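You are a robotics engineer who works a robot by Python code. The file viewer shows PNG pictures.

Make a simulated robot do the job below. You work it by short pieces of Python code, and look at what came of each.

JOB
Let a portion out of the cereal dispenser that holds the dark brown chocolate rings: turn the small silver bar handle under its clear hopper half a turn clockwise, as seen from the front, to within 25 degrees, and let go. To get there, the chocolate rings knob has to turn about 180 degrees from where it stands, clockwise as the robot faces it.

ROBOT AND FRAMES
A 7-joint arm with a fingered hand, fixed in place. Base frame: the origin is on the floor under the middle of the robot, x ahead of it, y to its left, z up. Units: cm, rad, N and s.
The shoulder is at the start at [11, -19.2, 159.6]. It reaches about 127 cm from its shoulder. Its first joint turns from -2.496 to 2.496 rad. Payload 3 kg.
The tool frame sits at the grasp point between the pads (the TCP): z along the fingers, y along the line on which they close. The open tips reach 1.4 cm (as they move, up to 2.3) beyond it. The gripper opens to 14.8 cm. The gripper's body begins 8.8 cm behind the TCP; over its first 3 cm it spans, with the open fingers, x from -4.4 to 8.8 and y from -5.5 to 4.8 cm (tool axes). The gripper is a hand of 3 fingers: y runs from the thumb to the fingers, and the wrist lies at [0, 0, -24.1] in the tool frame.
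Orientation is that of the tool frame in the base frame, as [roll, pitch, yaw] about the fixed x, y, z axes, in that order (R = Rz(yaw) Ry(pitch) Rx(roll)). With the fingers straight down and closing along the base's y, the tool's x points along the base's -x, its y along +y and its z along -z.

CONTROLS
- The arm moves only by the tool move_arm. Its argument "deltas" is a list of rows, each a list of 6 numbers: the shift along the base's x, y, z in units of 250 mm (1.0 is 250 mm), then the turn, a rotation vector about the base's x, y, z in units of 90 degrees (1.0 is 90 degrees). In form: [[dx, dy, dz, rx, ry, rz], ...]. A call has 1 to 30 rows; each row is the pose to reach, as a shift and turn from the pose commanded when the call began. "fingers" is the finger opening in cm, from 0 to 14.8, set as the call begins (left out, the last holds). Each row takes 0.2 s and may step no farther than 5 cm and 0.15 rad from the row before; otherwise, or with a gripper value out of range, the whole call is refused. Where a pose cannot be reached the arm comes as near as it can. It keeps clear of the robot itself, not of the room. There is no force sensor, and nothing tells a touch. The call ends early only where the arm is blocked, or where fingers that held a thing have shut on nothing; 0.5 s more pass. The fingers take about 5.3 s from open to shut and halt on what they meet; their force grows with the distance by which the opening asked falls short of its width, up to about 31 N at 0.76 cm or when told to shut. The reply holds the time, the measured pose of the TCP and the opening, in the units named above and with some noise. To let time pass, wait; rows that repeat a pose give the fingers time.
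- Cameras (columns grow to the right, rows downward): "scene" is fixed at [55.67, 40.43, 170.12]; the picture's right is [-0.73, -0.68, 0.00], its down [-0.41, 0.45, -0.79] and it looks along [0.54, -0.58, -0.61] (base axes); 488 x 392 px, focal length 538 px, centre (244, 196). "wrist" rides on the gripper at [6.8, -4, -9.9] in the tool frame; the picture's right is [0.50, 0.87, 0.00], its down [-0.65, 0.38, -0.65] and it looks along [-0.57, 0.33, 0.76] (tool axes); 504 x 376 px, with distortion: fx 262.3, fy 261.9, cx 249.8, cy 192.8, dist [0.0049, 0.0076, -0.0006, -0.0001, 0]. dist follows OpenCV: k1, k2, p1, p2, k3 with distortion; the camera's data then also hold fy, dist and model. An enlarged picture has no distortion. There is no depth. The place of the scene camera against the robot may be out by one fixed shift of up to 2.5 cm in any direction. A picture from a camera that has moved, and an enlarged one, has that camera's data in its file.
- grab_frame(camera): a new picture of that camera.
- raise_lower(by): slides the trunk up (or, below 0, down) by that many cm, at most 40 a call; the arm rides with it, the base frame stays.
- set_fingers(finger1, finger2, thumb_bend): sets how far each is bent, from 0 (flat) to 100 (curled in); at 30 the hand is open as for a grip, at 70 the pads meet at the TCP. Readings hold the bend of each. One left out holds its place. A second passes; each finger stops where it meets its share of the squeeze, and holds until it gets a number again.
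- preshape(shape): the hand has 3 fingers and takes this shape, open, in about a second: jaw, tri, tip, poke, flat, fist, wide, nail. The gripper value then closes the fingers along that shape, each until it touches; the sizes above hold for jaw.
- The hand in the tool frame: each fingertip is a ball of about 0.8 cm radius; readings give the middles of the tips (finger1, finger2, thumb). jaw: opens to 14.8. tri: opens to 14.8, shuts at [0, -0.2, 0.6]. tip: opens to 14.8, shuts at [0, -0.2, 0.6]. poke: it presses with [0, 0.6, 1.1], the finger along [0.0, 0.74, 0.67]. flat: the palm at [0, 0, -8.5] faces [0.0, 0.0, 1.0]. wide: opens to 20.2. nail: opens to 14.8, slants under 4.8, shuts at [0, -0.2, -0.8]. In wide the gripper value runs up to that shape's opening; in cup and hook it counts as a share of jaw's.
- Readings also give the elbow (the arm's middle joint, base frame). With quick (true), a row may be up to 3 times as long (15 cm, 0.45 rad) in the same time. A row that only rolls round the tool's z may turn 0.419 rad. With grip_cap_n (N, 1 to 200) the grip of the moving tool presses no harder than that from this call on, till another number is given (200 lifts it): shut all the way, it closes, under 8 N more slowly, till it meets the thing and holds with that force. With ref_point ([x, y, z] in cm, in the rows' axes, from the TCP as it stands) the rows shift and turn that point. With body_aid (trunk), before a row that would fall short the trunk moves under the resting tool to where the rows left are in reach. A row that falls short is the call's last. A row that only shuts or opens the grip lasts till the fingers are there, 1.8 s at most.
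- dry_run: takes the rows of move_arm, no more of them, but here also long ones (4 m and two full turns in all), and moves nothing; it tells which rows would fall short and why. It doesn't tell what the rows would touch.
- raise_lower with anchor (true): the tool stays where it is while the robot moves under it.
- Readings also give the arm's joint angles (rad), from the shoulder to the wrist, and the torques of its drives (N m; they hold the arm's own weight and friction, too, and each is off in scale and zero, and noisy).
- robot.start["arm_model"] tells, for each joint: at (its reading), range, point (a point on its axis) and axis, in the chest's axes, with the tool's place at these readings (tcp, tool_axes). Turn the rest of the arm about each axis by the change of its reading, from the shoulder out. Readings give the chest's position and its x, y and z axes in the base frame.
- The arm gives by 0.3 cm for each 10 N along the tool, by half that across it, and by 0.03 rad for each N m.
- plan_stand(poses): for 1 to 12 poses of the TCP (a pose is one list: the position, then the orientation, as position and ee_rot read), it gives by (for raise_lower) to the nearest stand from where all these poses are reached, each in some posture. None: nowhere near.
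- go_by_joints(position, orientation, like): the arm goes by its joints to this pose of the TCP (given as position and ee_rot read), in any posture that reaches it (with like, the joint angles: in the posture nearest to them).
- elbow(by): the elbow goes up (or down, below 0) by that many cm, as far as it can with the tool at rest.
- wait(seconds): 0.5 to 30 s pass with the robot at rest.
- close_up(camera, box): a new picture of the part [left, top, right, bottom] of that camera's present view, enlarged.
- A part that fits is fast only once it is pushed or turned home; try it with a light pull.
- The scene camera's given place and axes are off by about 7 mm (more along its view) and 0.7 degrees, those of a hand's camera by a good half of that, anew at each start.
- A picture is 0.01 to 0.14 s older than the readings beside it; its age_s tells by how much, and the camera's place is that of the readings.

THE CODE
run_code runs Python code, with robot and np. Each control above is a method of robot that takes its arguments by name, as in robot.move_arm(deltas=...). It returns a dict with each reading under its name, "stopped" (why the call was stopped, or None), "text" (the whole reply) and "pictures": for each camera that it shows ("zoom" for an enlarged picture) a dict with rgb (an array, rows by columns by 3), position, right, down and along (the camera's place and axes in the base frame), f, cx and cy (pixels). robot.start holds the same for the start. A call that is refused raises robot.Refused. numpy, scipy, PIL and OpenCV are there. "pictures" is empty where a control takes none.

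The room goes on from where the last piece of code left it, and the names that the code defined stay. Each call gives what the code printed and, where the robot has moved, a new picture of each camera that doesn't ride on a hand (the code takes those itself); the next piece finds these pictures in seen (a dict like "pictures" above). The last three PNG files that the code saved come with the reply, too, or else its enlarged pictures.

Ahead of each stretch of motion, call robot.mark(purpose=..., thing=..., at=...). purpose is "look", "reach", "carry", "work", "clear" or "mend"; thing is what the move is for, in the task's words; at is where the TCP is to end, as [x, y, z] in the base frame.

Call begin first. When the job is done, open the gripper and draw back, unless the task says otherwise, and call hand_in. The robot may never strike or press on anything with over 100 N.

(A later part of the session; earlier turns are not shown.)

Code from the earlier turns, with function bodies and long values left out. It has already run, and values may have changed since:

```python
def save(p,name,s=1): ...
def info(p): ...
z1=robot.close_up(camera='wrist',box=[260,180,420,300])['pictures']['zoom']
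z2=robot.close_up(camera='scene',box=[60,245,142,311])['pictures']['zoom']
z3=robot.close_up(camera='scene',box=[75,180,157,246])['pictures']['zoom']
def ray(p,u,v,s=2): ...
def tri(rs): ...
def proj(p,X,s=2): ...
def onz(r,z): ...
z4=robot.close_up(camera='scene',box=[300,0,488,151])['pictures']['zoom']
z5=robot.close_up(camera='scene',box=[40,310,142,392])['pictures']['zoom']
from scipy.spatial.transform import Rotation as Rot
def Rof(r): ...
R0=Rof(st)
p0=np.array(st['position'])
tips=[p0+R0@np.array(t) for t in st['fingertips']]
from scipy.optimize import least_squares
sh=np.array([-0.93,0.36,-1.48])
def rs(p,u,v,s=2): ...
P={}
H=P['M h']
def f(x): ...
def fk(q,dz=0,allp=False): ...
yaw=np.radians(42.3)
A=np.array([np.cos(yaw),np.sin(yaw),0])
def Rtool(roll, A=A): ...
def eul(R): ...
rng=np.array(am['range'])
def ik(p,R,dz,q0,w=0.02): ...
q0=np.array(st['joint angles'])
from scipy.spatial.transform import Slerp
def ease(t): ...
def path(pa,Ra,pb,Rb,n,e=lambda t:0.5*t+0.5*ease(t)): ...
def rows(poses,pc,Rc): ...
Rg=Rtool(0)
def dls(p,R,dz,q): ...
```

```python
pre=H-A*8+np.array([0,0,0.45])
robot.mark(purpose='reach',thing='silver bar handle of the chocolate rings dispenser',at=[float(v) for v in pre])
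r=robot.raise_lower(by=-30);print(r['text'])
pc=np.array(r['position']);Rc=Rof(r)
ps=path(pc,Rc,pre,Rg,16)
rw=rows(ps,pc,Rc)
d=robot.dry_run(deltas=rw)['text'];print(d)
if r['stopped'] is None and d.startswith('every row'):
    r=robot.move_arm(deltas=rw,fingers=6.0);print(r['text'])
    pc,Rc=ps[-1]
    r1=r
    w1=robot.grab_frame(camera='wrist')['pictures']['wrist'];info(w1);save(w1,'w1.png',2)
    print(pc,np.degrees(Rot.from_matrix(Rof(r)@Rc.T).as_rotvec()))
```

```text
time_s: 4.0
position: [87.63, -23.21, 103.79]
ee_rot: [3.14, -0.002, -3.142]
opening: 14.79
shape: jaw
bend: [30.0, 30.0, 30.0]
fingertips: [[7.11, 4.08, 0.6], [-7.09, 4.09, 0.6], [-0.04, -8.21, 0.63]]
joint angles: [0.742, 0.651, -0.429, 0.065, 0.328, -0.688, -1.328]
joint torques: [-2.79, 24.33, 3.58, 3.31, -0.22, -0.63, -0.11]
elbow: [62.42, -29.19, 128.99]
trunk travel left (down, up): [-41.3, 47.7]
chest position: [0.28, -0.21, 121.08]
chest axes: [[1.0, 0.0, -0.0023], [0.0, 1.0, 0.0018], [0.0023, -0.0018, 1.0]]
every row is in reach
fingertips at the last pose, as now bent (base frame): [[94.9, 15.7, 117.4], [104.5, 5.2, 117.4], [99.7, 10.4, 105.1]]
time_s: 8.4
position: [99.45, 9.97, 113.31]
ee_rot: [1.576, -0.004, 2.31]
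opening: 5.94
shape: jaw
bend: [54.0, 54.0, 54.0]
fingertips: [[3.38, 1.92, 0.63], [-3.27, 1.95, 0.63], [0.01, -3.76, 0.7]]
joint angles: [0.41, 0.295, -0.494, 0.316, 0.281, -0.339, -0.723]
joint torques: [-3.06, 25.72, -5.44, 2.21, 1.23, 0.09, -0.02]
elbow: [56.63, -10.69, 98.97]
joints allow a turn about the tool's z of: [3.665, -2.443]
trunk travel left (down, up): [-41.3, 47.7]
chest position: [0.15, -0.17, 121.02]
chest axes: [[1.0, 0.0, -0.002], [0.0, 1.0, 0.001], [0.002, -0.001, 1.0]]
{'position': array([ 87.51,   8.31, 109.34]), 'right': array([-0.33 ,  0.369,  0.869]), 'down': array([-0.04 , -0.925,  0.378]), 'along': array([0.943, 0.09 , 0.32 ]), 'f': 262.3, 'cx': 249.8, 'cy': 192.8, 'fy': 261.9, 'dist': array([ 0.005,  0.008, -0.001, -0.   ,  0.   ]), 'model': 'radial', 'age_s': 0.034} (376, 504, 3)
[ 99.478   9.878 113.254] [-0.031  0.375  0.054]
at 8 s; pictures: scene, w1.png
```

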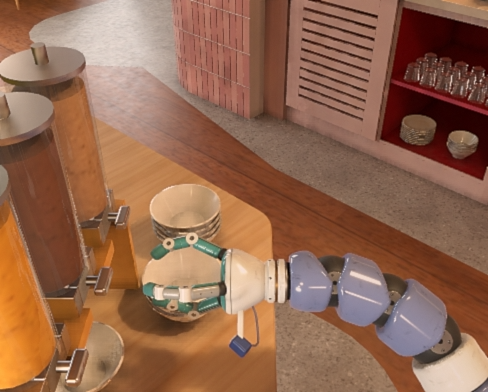

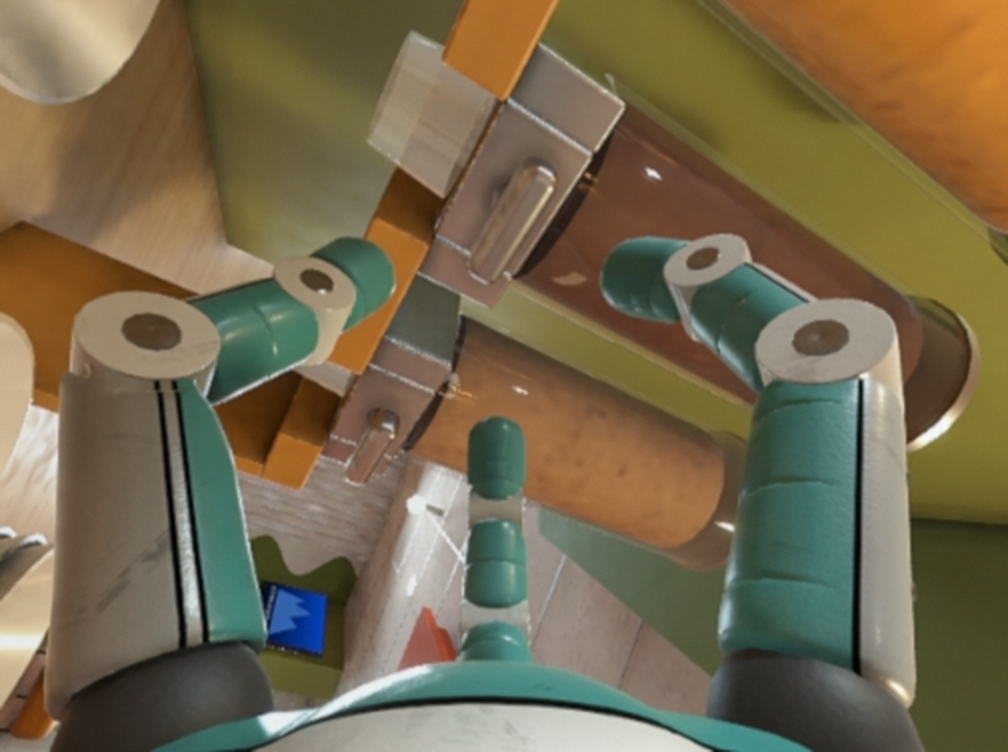

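```python
z8=robot.close_up(camera='wrist',box=[160,15,350,157])['pictures']['zoom']; info(z8); save(z8,'z8.png',2)
z9=robot.close_up(camera='wrist',box=[140,90,370,262])['pictures']['zoom']; info(z9); save(z9,'z9.png',2)
z10=robot.close_up(camera='scene',box=[70,220,200,324])['pictures']['zoom']; info(z10); save(z10,'z10.png',2)
R1=Rof(r1);p1=np.array(r1['position'])
tips1=[p1+R1@np.array(t) for t in r1['fingertips']]
for t in tips1: print(t,proj(z9,t),proj(z10,t-sh))
print(proj(z8,H))
for k in P: print(k,proj(z8,P[k]),proj(z9,P[k]))
```

```text
{'position': array([ 87.51,   8.31, 109.34]), 'right': array([-0.33 ,  0.369,  0.869]), 'down': array([-0.04 , -0.925,  0.378]), 'along': array([0.943, 0.09 , 0.32 ]), 'f': 696.7, 'cx': 238.2, 'cy': 470.8, 'age_s': 0.034} (376, 504, 3)
{'position': array([ 87.51,   8.31, 109.34]), 'right': array([-0.33 ,  0.369,  0.869]), 'down': array([-0.04 , -0.925,  0.378]), 'along': array([0.943, 0.09 , 0.32 ]), 'f': 573.7, 'cx': 240.6, 'cy': 224.6, 'age_s': 0.034} (376, 504, 3)
{'position': array([ 55.67,  40.43, 170.12]), 'right': array([-0.735, -0.678,  0.   ]), 'down': array([-0.412,  0.447, -0.794]), 'along': array([ 0.538, -0.583, -0.608]), 'f': 2021.5, 'cx': 653.2, 'cy': -89.3, 'age_s': 0.091} (392, 488, 3)
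[ 97.651  12.893 115.24 ] [817.232 216.443] [597.052 508.917]
[102.131   7.979 115.244] [494.834 593.078] [647.725 249.734]
[ 99.936  10.447 109.546] [181.548 220.355] [651.73  583.724]
[452.387 505.2  ]
R c1 [ 123.944 1200.518] [191.057 662.496]
R c2 [ 162.865 1152.893] [223.107 623.278]
R c3 [271.221 974.888] [312.333 476.7  ]
R c4 [313.548 906.191] [347.187 420.13 ]
M c1 [414.593 740.923] [430.393 284.04 ]
M c2 [468.357 656.747] [474.666 214.725]
R h [ 100.551 1126.267] [171.794 601.353]
M h [452.387 505.2  ] [461.515  89.933]
R stem [ 120.276 1037.416] [188.037 528.188]
M stem [467.923 435.807] [474.308  32.791]
stack near [-1346.421  1322.108] [-1019.72    762.619]
at 8 s; pictures: z8.png, z9.png, z10.png
```

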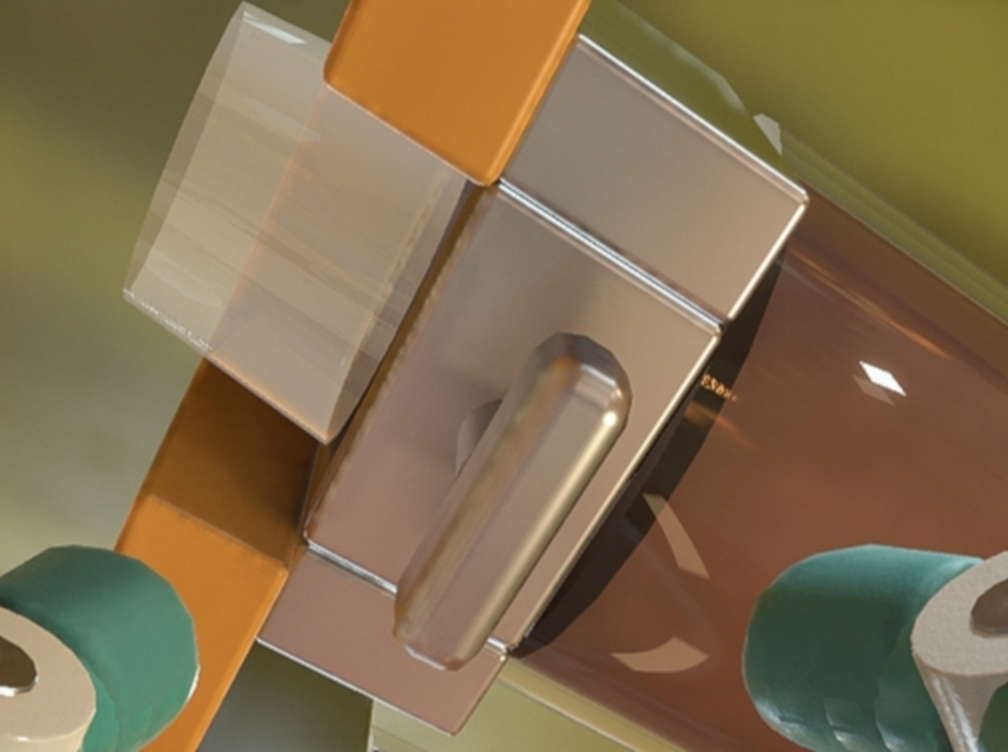

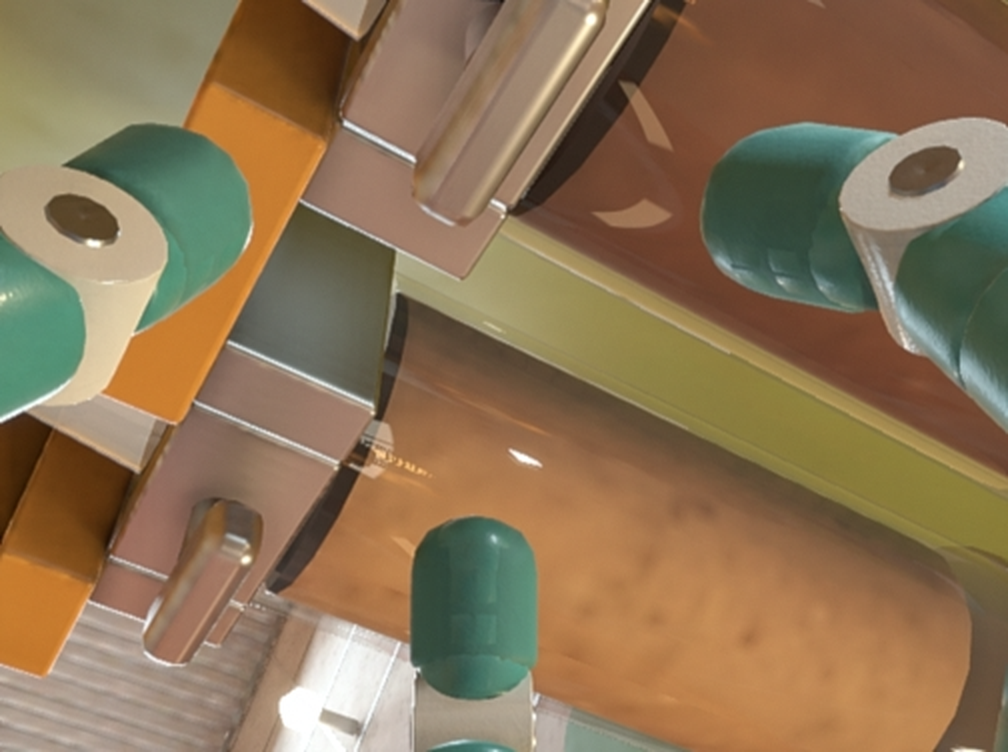

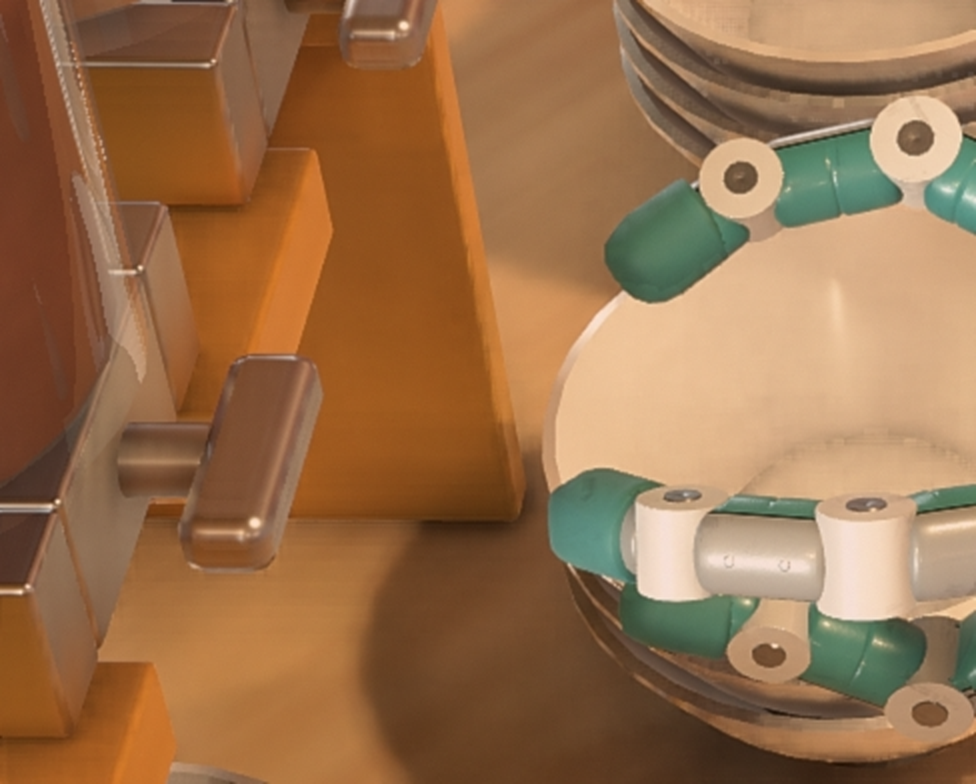

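```python
obsC=[(z1,'w0',-1,1,140,633),(z1,'w0',-1,2,205,626),(z1,'w0',-1,3,388,606),(z1,'w0',-1,4,449,601),(z1,'w0',0,1,581,587),(z1,'w0',0,2,642,580),
(z3,'s',-1,1,441,111),(z3,'s',-1,2,414,194),(z3,'s',-1,3,315,475),(z3,'s',-1,4,279,574),(z2,'s',0,1,380,25),(z2,'s',0,2,342,132),(z2,'s',0,3,210,502),(z2,'s',0,4,163,633),
(z5,'s',1,1,238,133),(z5,'s',1,2,194,250),(z5,'s',1,3,49,663),
(z8,'w1',0,4,806,197),(z8,'w1',0,3,722,326),(z8,'w1',0,2,508,652),(z8,'w1',0,1,455,733),(z9,'w1',-1,4,373,412),(z9,'w1',-1,3,338,466),(z9,'w1',-1,2,246,607),(z9,'w1',-1,1,218,645)]
obsT=[(z9,'w1',tips1[0],793,212),(z9,'w1',tips1[1],474.5,580),(z9,'w1',tips1[2],163,213),(z10,'s',tips1[0],601,519),(z10,'s',tips1[1],652,253),(z4,'s',tips[0],578,655),(z4,'s',tips[1],115,480)]
sil=[(z8,'w1',0,[(555,334),(583,335),(612,352),(630,385),(629,420),(558,535),(480,652),(460,668),(440,669),(408,657),(394,635),(396,595),(460,473),(500,403),(532,352)]),
(z2,'s',0,[(515,261),(590,261),(612,272),(628,305),(630,328),(595,450),(558,580),(545,598),(525,606),(440,606),(418,595),(404,545),(408,525),(445,410),(484,282),(497,267)]),
(z1,'w0',-1,[(280,494),(280,551),(204,530),(355,517)]),(z1,'w0',0,[(650,475),(720,444),(700,502)])]
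def cam(p,k,x):
    q=dict(p)
    if k=='s': dR=Rot.from_rotvec(x[3:6]).as_matrix();dt=x[0:3]
    else:
        Rt={'w0':R0,'w1':R1}[k];dR=Rot.from_rotvec(Rt@x[9:12]+(x[24:27] if k=='w0' else 0)).as_matrix();dt=Rt@x[6:9]
    q['position']=p['position']+dt
    for a in ('right','down','along'): q[a]=dR@p[a]
    return q
def frame(x):
    a=np.array([np.cos(x[15]),np.sin(x[15]),0]);l=np.array([-a[1],a[0],0]);return x[12:15],a,l,np.array([0,0,1.])
from scipy.optimize import minimize_scalar
def res(x):
    Hc,a,l,u=frame(x);sp,wi,wo,dep,top,hl,hd,ht=x[16:24];rad=x[27]
    out=[]
    for p,k,i,c,uu,vv in obsC:
        X=Hc+l*(i*sp+[0,-wo,-wi,wi,wo][c])+a*dep+u*top
        out+=list((proj(cam(p,k,x),X)-[uu,vv])/3)
    for p,k,X,uu,vv in obsT: out+=list((proj(cam(p,k,x),X)-[uu,vv])/7)
    B=np.c_[a,l,u];hb=np.array([hd,hl,ht])-rad
    for p,k,i,pts in sil:
        c=cam(p,k,x)
        for uv in pts:
            o,d=ray(c,*uv);o=B.T@(o-Hc-l*i*sp);d=B.T@d;t0=-o@d
            def sd(t):
                q=np.abs(o+d*t)-hb;return np.linalg.norm(np.maximum(q,0))+min(q.max(),0)
            out.append((minimize_scalar(sd,bounds=(t0-5,t0+5),method='bounded',options={'xatol':1e-7}).fun-rad)/0.05)
    out+=list(x[0:3]/1.5)+list(x[3:6]/0.01)+list(x[6:9]/0.3)+list(x[9:12]/0.006)+list(x[24:27]/0.003)
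    return np.array(out)
x0=np.r_[sh,0,0,0,np.zeros(6),H,yaw,14,2.9,4.8,2.3,2,2.4,0.9,0.65,0,0,0,0.4]
sol=least_squares(res,x0,diff_step=None,x_scale='jac',jac='3-point');X=sol.x
print('scene',X[:6],'wrist',X[6:12]);print('H',X[12:15],np.degrees(X[15]));print('sp,wi,wo,dep,top,hl,hd,ht',X[16:24],X[24:]);print(np.sqrt(np.mean(sol.fun**2)),np.abs(sol.fun).max())
print(np.sqrt(np.diag(np.linalg.inv(sol.jac.T@sol.jac)))[12:24])
print('handle in tool',R1.T@(X[12:15]-p1))
```

```text
scene [-0.783 -0.061 -1.251  0.006 -0.002  0.001] wrist [ 0.356  0.04  -0.413 -0.002 -0.007 -0.004]
H [104.986  15.465 113.615] 41.68434149545521
sp,wi,wo,dep,top,hl,hd,ht [13.902  2.972  4.87   2.515  1.892  2.362  0.859  0.671] [ 0.001 -0.001  0.     0.462]
0.547039185949889 1.412396065843804
[0.092 0.053 0.055 0.004 0.052 0.019 0.025 0.022 0.021 0.028 0.027 0.025]
handle in tool [0.332 0.345 7.791]
at 8 s; pictures: none, as the robot has not moved
```

```python
H,A,L,U=frame(X)
Rg=Rtool(0,A)
G=H-A*0.55+U*0.5
robot.mark(purpose='reach',thing='silver bar handle of the chocolate rings dispenser',at=[float(v) for v in G])
dv=G-pc;da=A*(dv@A);dl=dv-da
sl=Slerp([0,1],Rot.from_matrix([Rc,Rg]))
ps=[(pc+da*a+dl*b,sl(b).as_matrix()) for a,b in [(0.15,0.3),(0.4,0.7),(0.65,1),(0.85,1),(0.96,1),(1,1)]]
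test=ps+[(H+Rot.from_rotvec(A*a).apply(G-H),Rtool(a,A)) for a in np.linspace(0,np.pi+0.1,12)[1:]]
d=robot.dry_run(deltas=rows(test,pc,Rc))['text'];print(d)
if d.startswith('every row'):
    r=robot.move_arm(deltas=rows(ps,pc,Rc),fingers=5.0);print(r['text']);pc,Rc=ps[-1];r2=r
    print(G,Rof(r).T@(H-np.array(r['position'])),np.degrees(Rot.from_matrix(Rof(r)@Rc.T).as_rotvec()))
    w2=robot.close_up(camera='wrist',box=[110,60,390,269])['pictures']['zoom'];save(w2,'w2.png',2)
    s2=robot.close_up(camera='scene',box=[55,230,185,334])['pictures']['zoom'];save(s2,'s2.png',2)
```

```text
every row is in reach
fingertips at the last pose, as now bent (base frame): [[106.8, 13.4, 111.0], [102.5, 18.3, 111.6], [105.0, 15.4, 117.0]]
time_s: 9.9
position: [104.54, 15.25, 114.29]
ee_rot: [1.576, 0.001, 2.3]
opening: 5.02
shape: jaw
bend: [57.0, 56.0, 56.0]
fingertips: [[2.83, 1.55, 0.63], [-2.87, 1.7, 0.66], [0.0, -3.3, 0.66]]
joint angles: [0.414, 0.382, -0.461, 0.208, 0.398, -0.23, -0.663]
joint torques: [-3.04, 27.02, -4.41, 4.22, 0.72, -0.07, -0.04]
elbow: [60.59, -11.15, 102.98]
joints allow a turn about the tool's z of: [4.538, -2.443]
trunk travel left (down, up): [-41.3, 47.7]
chest position: [0.18, -0.17, 121.02]
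chest axes: [[1.0, 0.0, -0.0023], [0.0, 1.0, 0.001], [0.0023, -0.001, 1.0]]
[104.576  15.099 114.115] [-0.137 -0.672  0.479] [-0.241  0.184  0.096]
at 10 s; pictures: scene, w2.png, s2.png
```

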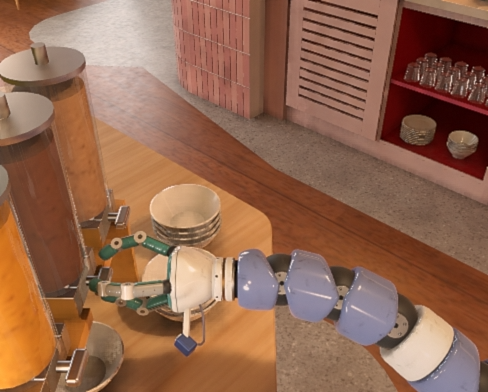

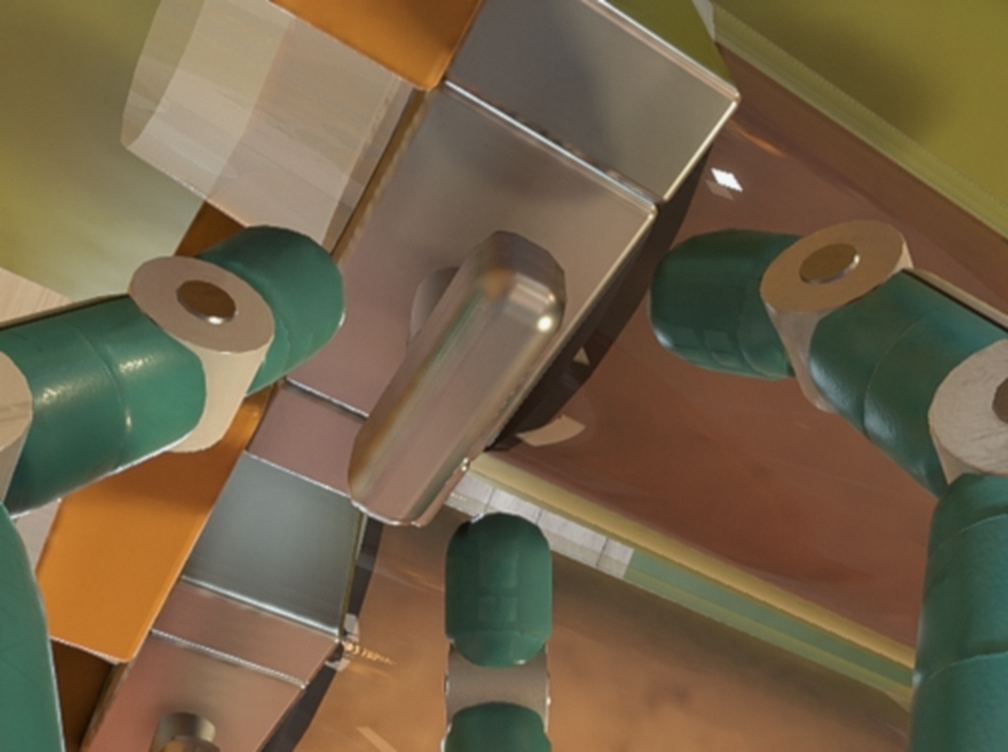

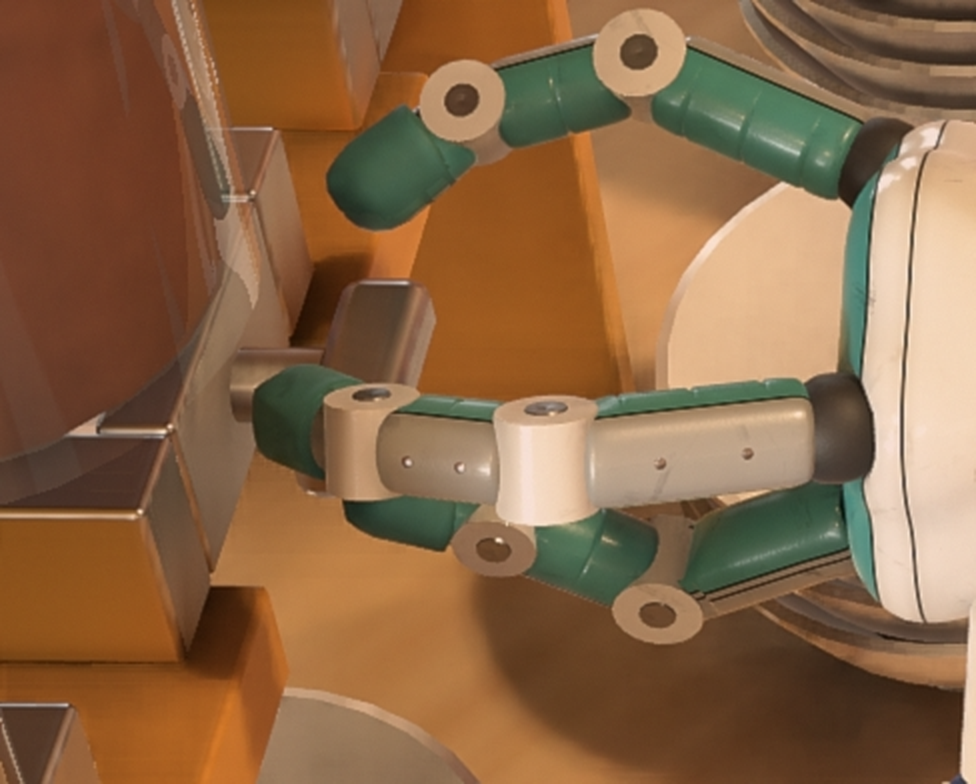

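```python
R2=Rof(r2);p2=np.array(r2['position']);tips2=[p2+R2@np.array(t) for t in r2['fingertips']]
RT={'w0':R0,'w1':R1,'w2':R2}
def cam(p,k,x):
    q=dict(p)
    if k=='s': dR=Rot.from_rotvec(x[3:6]).as_matrix();dt=x[0:3]
    else:
        Rt=RT[k];dR=Rot.from_rotvec(Rt@x[9:12]+(x[24:27] if k=='w0' else 0)).as_matrix();dt=Rt@x[6:9]
    q['position']=p['position']+dt
    for a in ('right','down','along'): q[a]=dR@p[a]
    return q
obsC+=[(w2,'w2',0,4,738,97),(w2,'w2',0,3,658,205),(w2,'w2',-1,4,338,638),(w2,'w2',-1,3,305,687)]
obsT+=[(w2,'w2',tips2[0],722,301),(w2,'w2',tips2[1],498.5,567),(w2,'w2',tips2[2],274,297),(s2,'s',tips2[1],376,181),(s2,'s',tips2[0],303,418)]
sil+=[(w2,'w2',0,[(497,232),(520,235),(553,257),(565,285),(563,325),(520,400),(432,518),(418,526),(385,521),(355,503),(348,480),(356,440),(410,350),(470,255)])]
sol=least_squares(res,X,x_scale='jac',jac='3-point');X=sol.x
print('scene',X[:6],'wrist',X[6:12]);print('H',X[12:15],np.degrees(X[15]));print(X[16:24],X[24:]);print(np.sqrt(np.mean(sol.fun**2)),np.abs(sol.fun).max())
print('handle in tool',R2.T@(X[12:15]-p2))
g=robot.grab_frame(camera='wrist');print(g['text'])
```

```text
scene [-0.966  0.113 -1.123  0.006 -0.002  0.001] wrist [ 0.318  0.03  -0.591  0.003 -0.002 -0.004]
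H [105.058  15.541 113.566] 41.74173639949589
[13.97   2.993  4.906  2.536  1.88   2.374  0.867  0.695] [ 0.004 -0.004 -0.     0.486]
0.7166710721287257 2.7694748262593487
handle in tool [-0.128 -0.721  0.584]
taken
at 10 s; pictures: none, as the robot has not moved
```

```python
H,A,L,U=frame(X)
G=H-A*0.57+U*0.52
robot.mark(purpose='reach',thing='silver bar handle of the chocolate rings dispenser',at=[float(v) for v in G])
dv=G-p2;print(dv)
r=robot.move_arm(deltas=[list(map(float,np.r_[dv*k/25,0,0,0])) for k in (0.6,1,1,1,1,1)],fingers=0);print(r['text']);r3=r
pc=G.copy()
print(G,Rof(r).T@(H-np.array(r['position'])),np.degrees(Rot.from_matrix(Rof(r)@Rc.T).as_rotvec()))
w3=robot.close_up(camera='wrist',box=[110,60,390,269])['pictures']['zoom'];save(w3,'w3.png',2)
s3=robot.close_up(camera='scene',box=[55,230,185,334])['pictures']['zoom'];save(s3,'s3.png',2)
```

```text
[ 0.093 -0.089 -0.204]
time_s: 11.6
position: [104.5, 15.2, 114.12]
ee_rot: [1.576, 0.001, 2.3]
opening: 1.73
shape: jaw
bend: [66.0, 64.0, 65.0]
fingertips: [[1.21, 0.82, 0.69], [-1.71, 0.91, 0.65], [0.0, -1.96, 0.59]]
joint angles: [0.412, 0.382, -0.459, 0.206, 0.403, -0.23, -0.668]
joint torques: [-2.0, 22.09, -2.22, -0.04, 0.47, -0.65, -0.1]
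elbow: [60.83, -11.76, 103.05]
joints allow a turn about the tool's z of: [4.538, -2.443]
trunk travel left (down, up): [-41.3, 47.7]
chest position: [0.15, -0.17, 121.02]
chest axes: [[1.0, 0.0, -0.002], [0.0, 1.0, 0.001], [0.002, -0.001, 1.0]]
[104.633  15.161 114.086] [-0.117 -0.551  0.646] [-0.241  0.184  0.096]
at 12 s; pictures: scene, w3.png, s3.png
```

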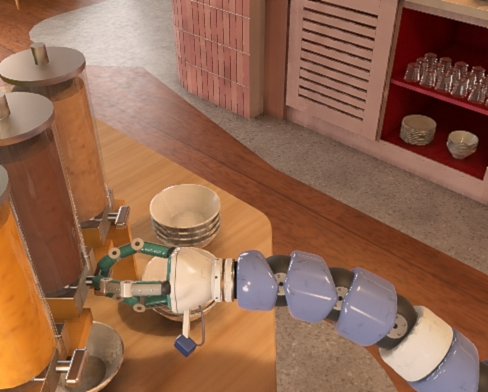

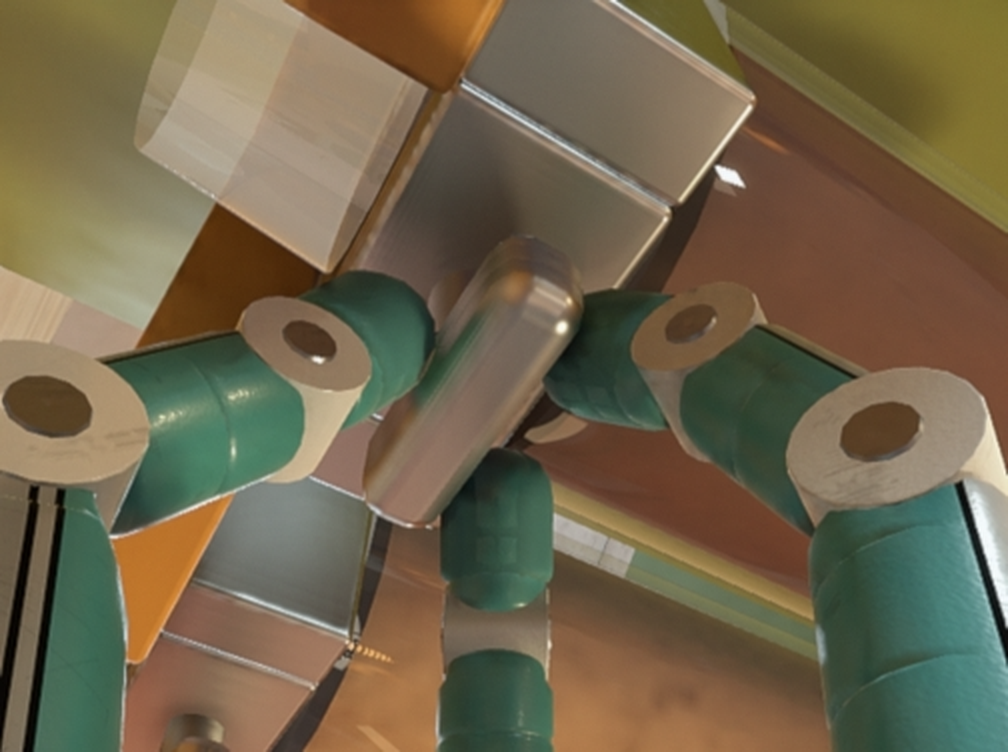

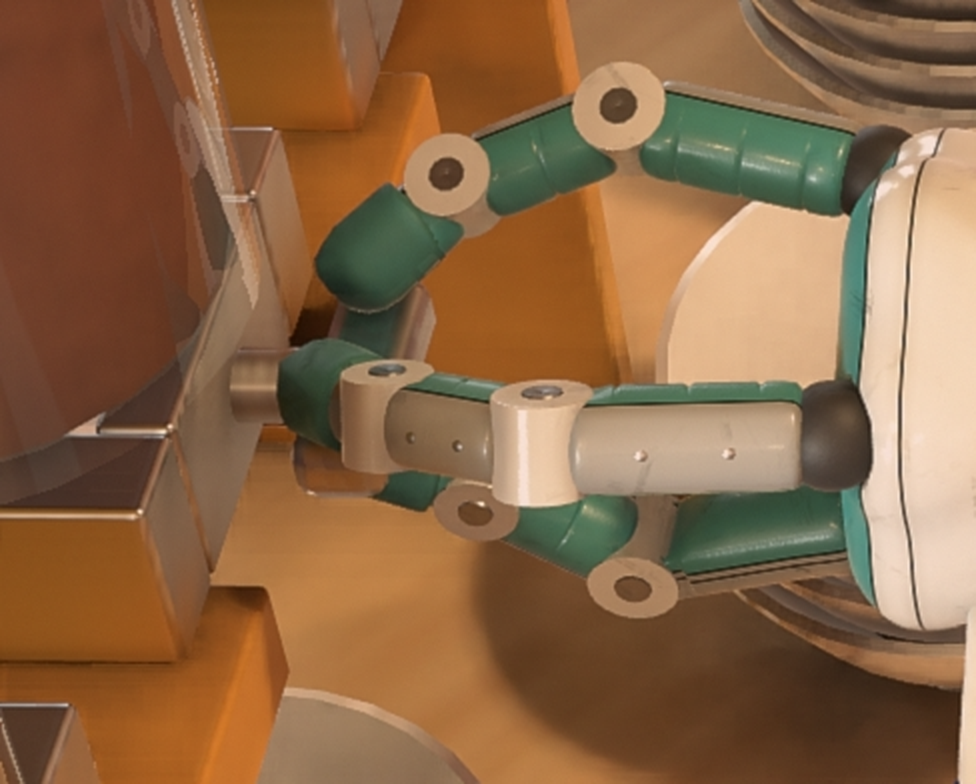

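```python
off=Rof(r3)@np.array([0.08,0.54,-0.6])  # TCP from the stem axis point
n=25
e=lambda t:0.7*t+0.3*ease(t)
angs=[np.pi*e(t) for t in np.linspace(0,1,n+1)[1:]]
print(np.diff([0]+angs).max())
rw=[list(map(float,np.r_[(Rot.from_rotvec(A*a).apply(off)-off)/25,A*a/(np.pi/2)])) for a in angs]
d=robot.dry_run(deltas=rw)['text'];print(d)
end=np.array(r3['position'])+np.array(rw[-1][:3])*25
if d.startswith('every row'):
    robot.mark(purpose='work',thing='silver bar handle of the chocolate rings dispenser',at=[float(v) for v in end])
    r=robot.move_arm(deltas=rw);print(r['text']);r4=r
    print(end,Rof(r).T@(H-np.array(r['position'])),np.degrees(Rot.from_matrix(Rof(r)@Rof(r3).T).as_rotvec()))
    w4=robot.close_up(camera='wrist',box=[110,60,390,269])['pictures']['zoom'];save(w4,'w4.png',2)
    s4=robot.close_up(camera='scene',box=[55,230,185,334])['pictures']['zoom'];save(s4,'s4.png',2)
    s4b=robot.close_up(camera='scene',box=[40,310,142,392])['pictures']['zoom'];save(s4b,'s4b.png',2)
```

```text
0.14448310277565612
every row is in reach
fingertips at the last pose, as now bent (base frame): [[105.9, 14.6, 112.1], [103.9, 16.7, 112.0], [105.0, 15.4, 114.8]]
time_s: 17.1
position: [104.67, 15.25, 112.83]
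ee_rot: [-1.567, -0.003, -0.835]
opening: 1.45
shape: jaw
bend: [70.0, 73.0, 64.0]
fingertips: [[0.73, 0.37, 0.48], [-0.17, 0.68, 0.0], [0.02, -1.79, 0.53]]
joint angles: [0.553, 0.403, -0.532, 0.148, 0.483, -0.182, 2.393]
joint torques: [0.34, 24.48, -1.61, 7.09, 0.59, 0.9, -0.1]
elbow: [60.14, -13.49, 104.6]
joints allow a turn about the tool's z of: [1.571, -5.585]
trunk travel left (down, up): [-41.3, 47.7]
chest position: [0.2, -0.13, 120.97]
chest axes: [[1.0, 0.0002, -0.0024], [-0.0002, 1.0, 0.0007], [0.0024, -0.0007, 1.0]]
[104.607  15.08  113.034] [ 0.047 -0.734  0.486] [133.746 120.294  -0.126]
at 18 s; pictures: scene, w4.png, s4.png, s4b.png
```

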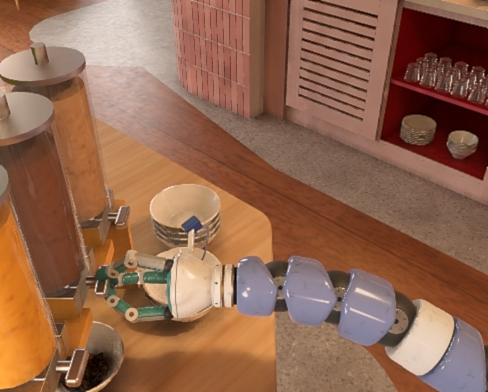

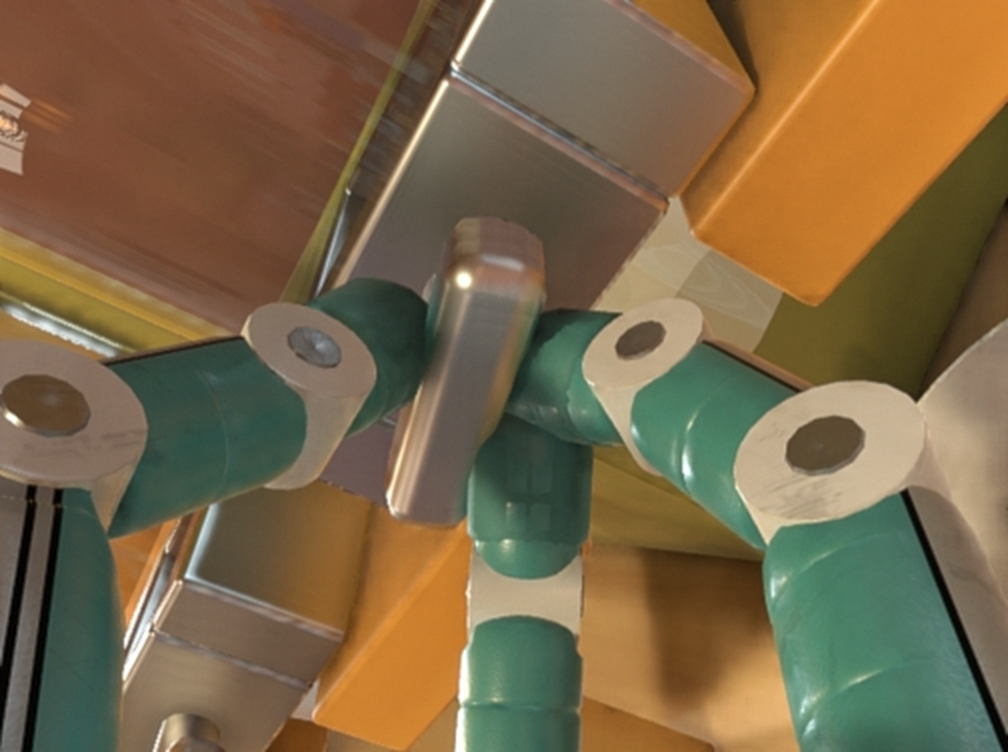

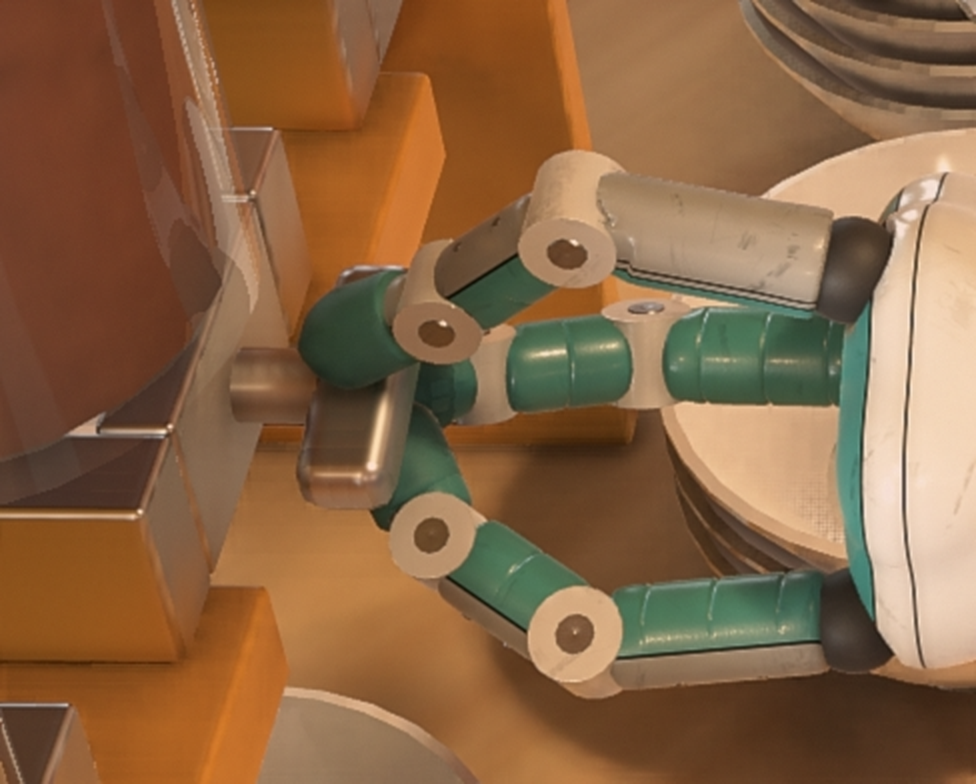

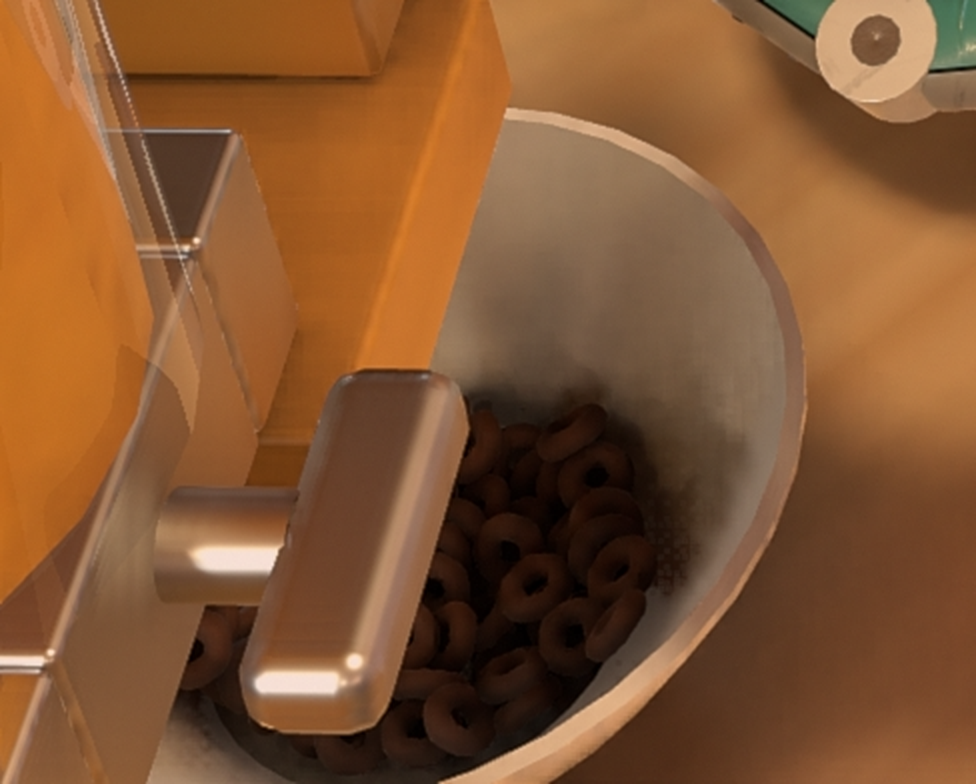

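```python
RT['w4']=Rof(r4)
def fitang(views,free=True):
    def f(y):
        B=Rot.from_rotvec(A*y[0]).as_matrix()@np.c_[A,L,U];rad=X[27];hb=np.array([X[22],X[21],X[23]])-rad;out=[]
        for p,k,pts in views:
            c=cam(p,k,X)
            for uv in pts:
                o,d=ray(c,*uv);o=B.T@(o-H-y[1:4]);d=B.T@d;t0=-o@d
                def sd(t):
                    q=np.abs(o+d*t)-hb;return np.linalg.norm(np.maximum(q,0))+min(q.max(),0)
                out.append((minimize_scalar(sd,bounds=(t0-5,t0+5),method='bounded',options={'xatol':1e-7}).fun-rad)/0.03)
        return np.r_[out,y[1:4]/0.15]
    s=least_squares(f,[np.radians(168),0,0,0],jac='3-point');return np.degrees(s.x[0]),s.x[1:],np.sqrt(np.mean(s.fun**2))
print(fitang([(w4,'w4',[(462,220),(490,217),(520,224),(541,242),(546,295),(515,380),(466,510),(455,527),(400,519),(386,503),(396,440),(425,355),(447,245)])]))
print(fitang([(s4,'s',[(345,268),(385,266),(297,475),(303,497),(320,507),(370,508),(390,492),(408,430),(312,410)])]))
```

```text
(np.float64(165.65689523548747), array([ 0.043,  0.101, -0.308]), np.float64(1.4095295815566833))
(np.float64(165.700893450104), array([0.021, 0.017, 0.004]), np.float64(1.0713538485157426))
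at 18 s; pictures: none, as the robot has not moved
```

```python
off4=Rot.from_rotvec(A*np.pi).apply(off)
angs=np.radians([4.5,10.5,14])
rw=[list(map(float,np.r_[(Rot.from_rotvec(A*a).apply(off4)-off4)/25,A*a/(np.pi/2)])) for a in angs]
end=np.array(r4['position'])+np.array(rw[-1][:3])*25
robot.mark(purpose='work',thing='silver bar handle of the chocolate rings dispenser',at=[float(v) for v in end])
r=robot.move_arm(deltas=rw);print(r['text']);r5=r
w5=robot.close_up(camera='wrist',box=[110,60,390,269])['pictures']['zoom'];save(w5,'w5.png',2)
s5=robot.close_up(camera='scene',box=[55,230,185,334])['pictures']['zoom'];save(s5,'s5.png',2)
back=[list(map(float,np.r_[-A*d/25,0,0,0])) for d in (0,0,0,0,0.5,2,4.5,7.5,10,11.5,12)]
print(robot.dry_run(deltas=back)['text'])
```

```text
time_s: 18.9
position: [104.49, 15.35, 112.86]
ee_rot: [-1.567, 0.247, -0.839]
opening: 1.45
shape: jaw
bend: [70.0, 73.0, 64.0]
fingertips: [[0.73, 0.37, 0.48], [-0.17, 0.68, 0.0], [0.02, -1.79, 0.53]]
joint angles: [0.499, 0.389, -0.506, 0.171, 0.45, -0.197, 2.658]
joint torques: [1.36, 15.6, 1.53, -2.1, -0.48, -0.11, 0.0]
elbow: [60.61, -12.59, 103.37]
joints allow a turn about the tool's z of: [1.396, -5.76]
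trunk travel left (down, up): [-41.3, 47.7]
chest position: [0.09, -0.08, 121.11]
chest axes: [[1.0, 0.0, -0.0017], [0.0, 1.0, 0.0007], [0.0017, -0.0007, 1.0]]
every row is in reach
fingertips at the last pose, as now bent (base frame): [[96.3, 7.0, 112.3], [95.3, 7.4, 112.3], [96.2, 7.1, 114.6]]
at 19 s; pictures: scene, w5.png, s5.png
```

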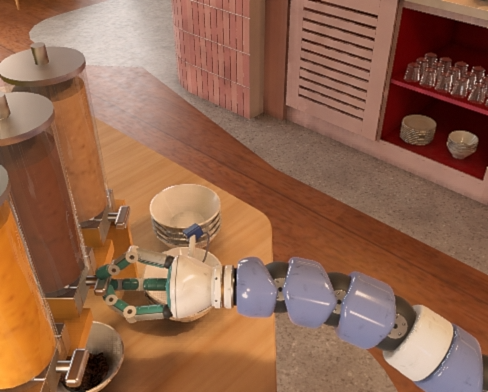

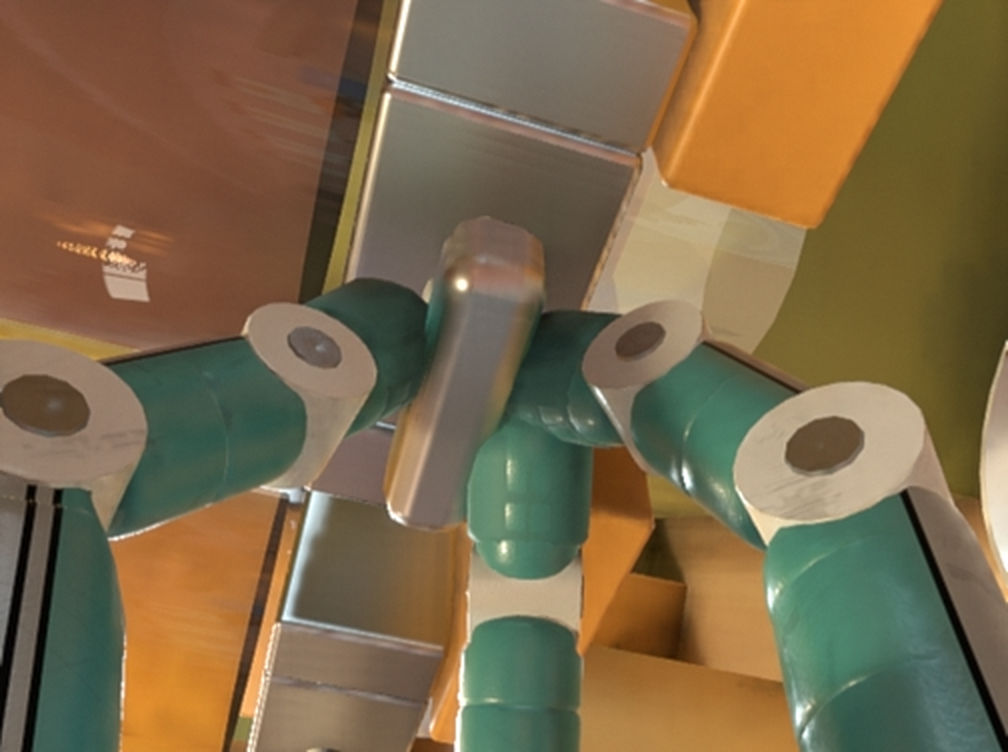

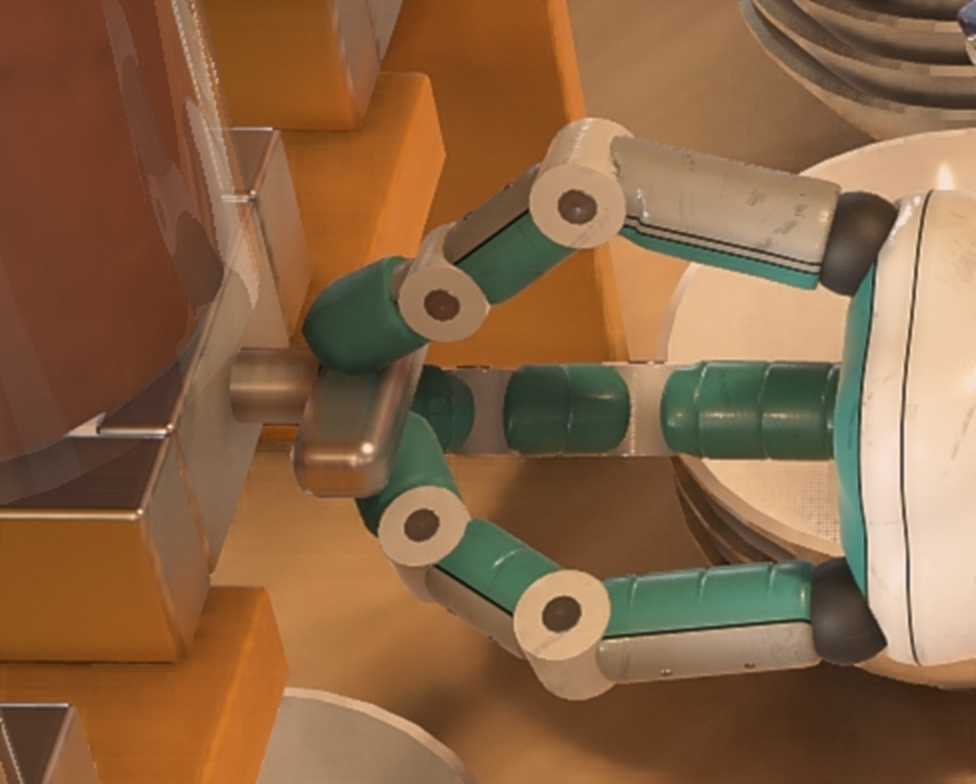

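```python
end=np.array(r5['position'])-A*12
robot.mark(purpose='clear',thing='silver bar handle of the chocolate rings dispenser',at=[float(v) for v in end])
r=robot.move_arm(deltas=[[0,0,0,0,0,0]],fingers=5.0);print(r['opening'],r['fingertips'],r['stopped'])
if r['opening']>4:
    r=robot.move_arm(deltas=[list(map(float,np.r_[-A*d/25,0,0,0])) for d in (0.7,2.3,4.7,7.5,10,11.4,12)],fingers=10.0);print(r['text']);r6=r
w6=robot.grab_frame(camera='wrist')['pictures']['wrist'];save(w6,'w6.png',2)
s6=robot.close_up(camera='scene',box=[60,245,142,311])['pictures']['zoom'];save(s6,'s6.png',2)
s6b=robot.close_up(camera='scene',box=[0,180,264,392])['pictures']['zoom'];save(s6b,'s6b.png',2)
```

```text
4.95 [[2.81, 1.64, 0.59], [-2.82, 1.54, 0.65], [0.03, -3.28, 0.52]] None
time_s: 22.5
position: [95.46, 7.2, 112.97]
ee_rot: [-1.569, 0.248, -0.841]
opening: 9.91
shape: jaw
bend: [43.0, 43.0, 44.0]
fingertips: [[4.95, 2.95, 0.57], [-5.05, 2.88, 0.63], [0.0, -5.86, 0.62]]
joint angles: [0.363, 0.248, -0.513, 0.387, 0.211, -0.401, 2.611]
joint torques: [-2.2, 24.77, -5.77, 2.18, 1.61, 0.17, -0.13]
elbow: [53.11, -8.76, 96.95]
joints allow a turn about the tool's z of: [0.349, -6.109]
trunk travel left (down, up): [-41.3, 47.7]
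chest position: [0.22, -0.17, 121.03]
chest axes: [[1.0, 0.0, -0.0019], [0.0, 1.0, 0.001], [0.0019, -0.001, 1.0]]
at 23 s; pictures: scene, w6.png, s6.png, s6b.png
```

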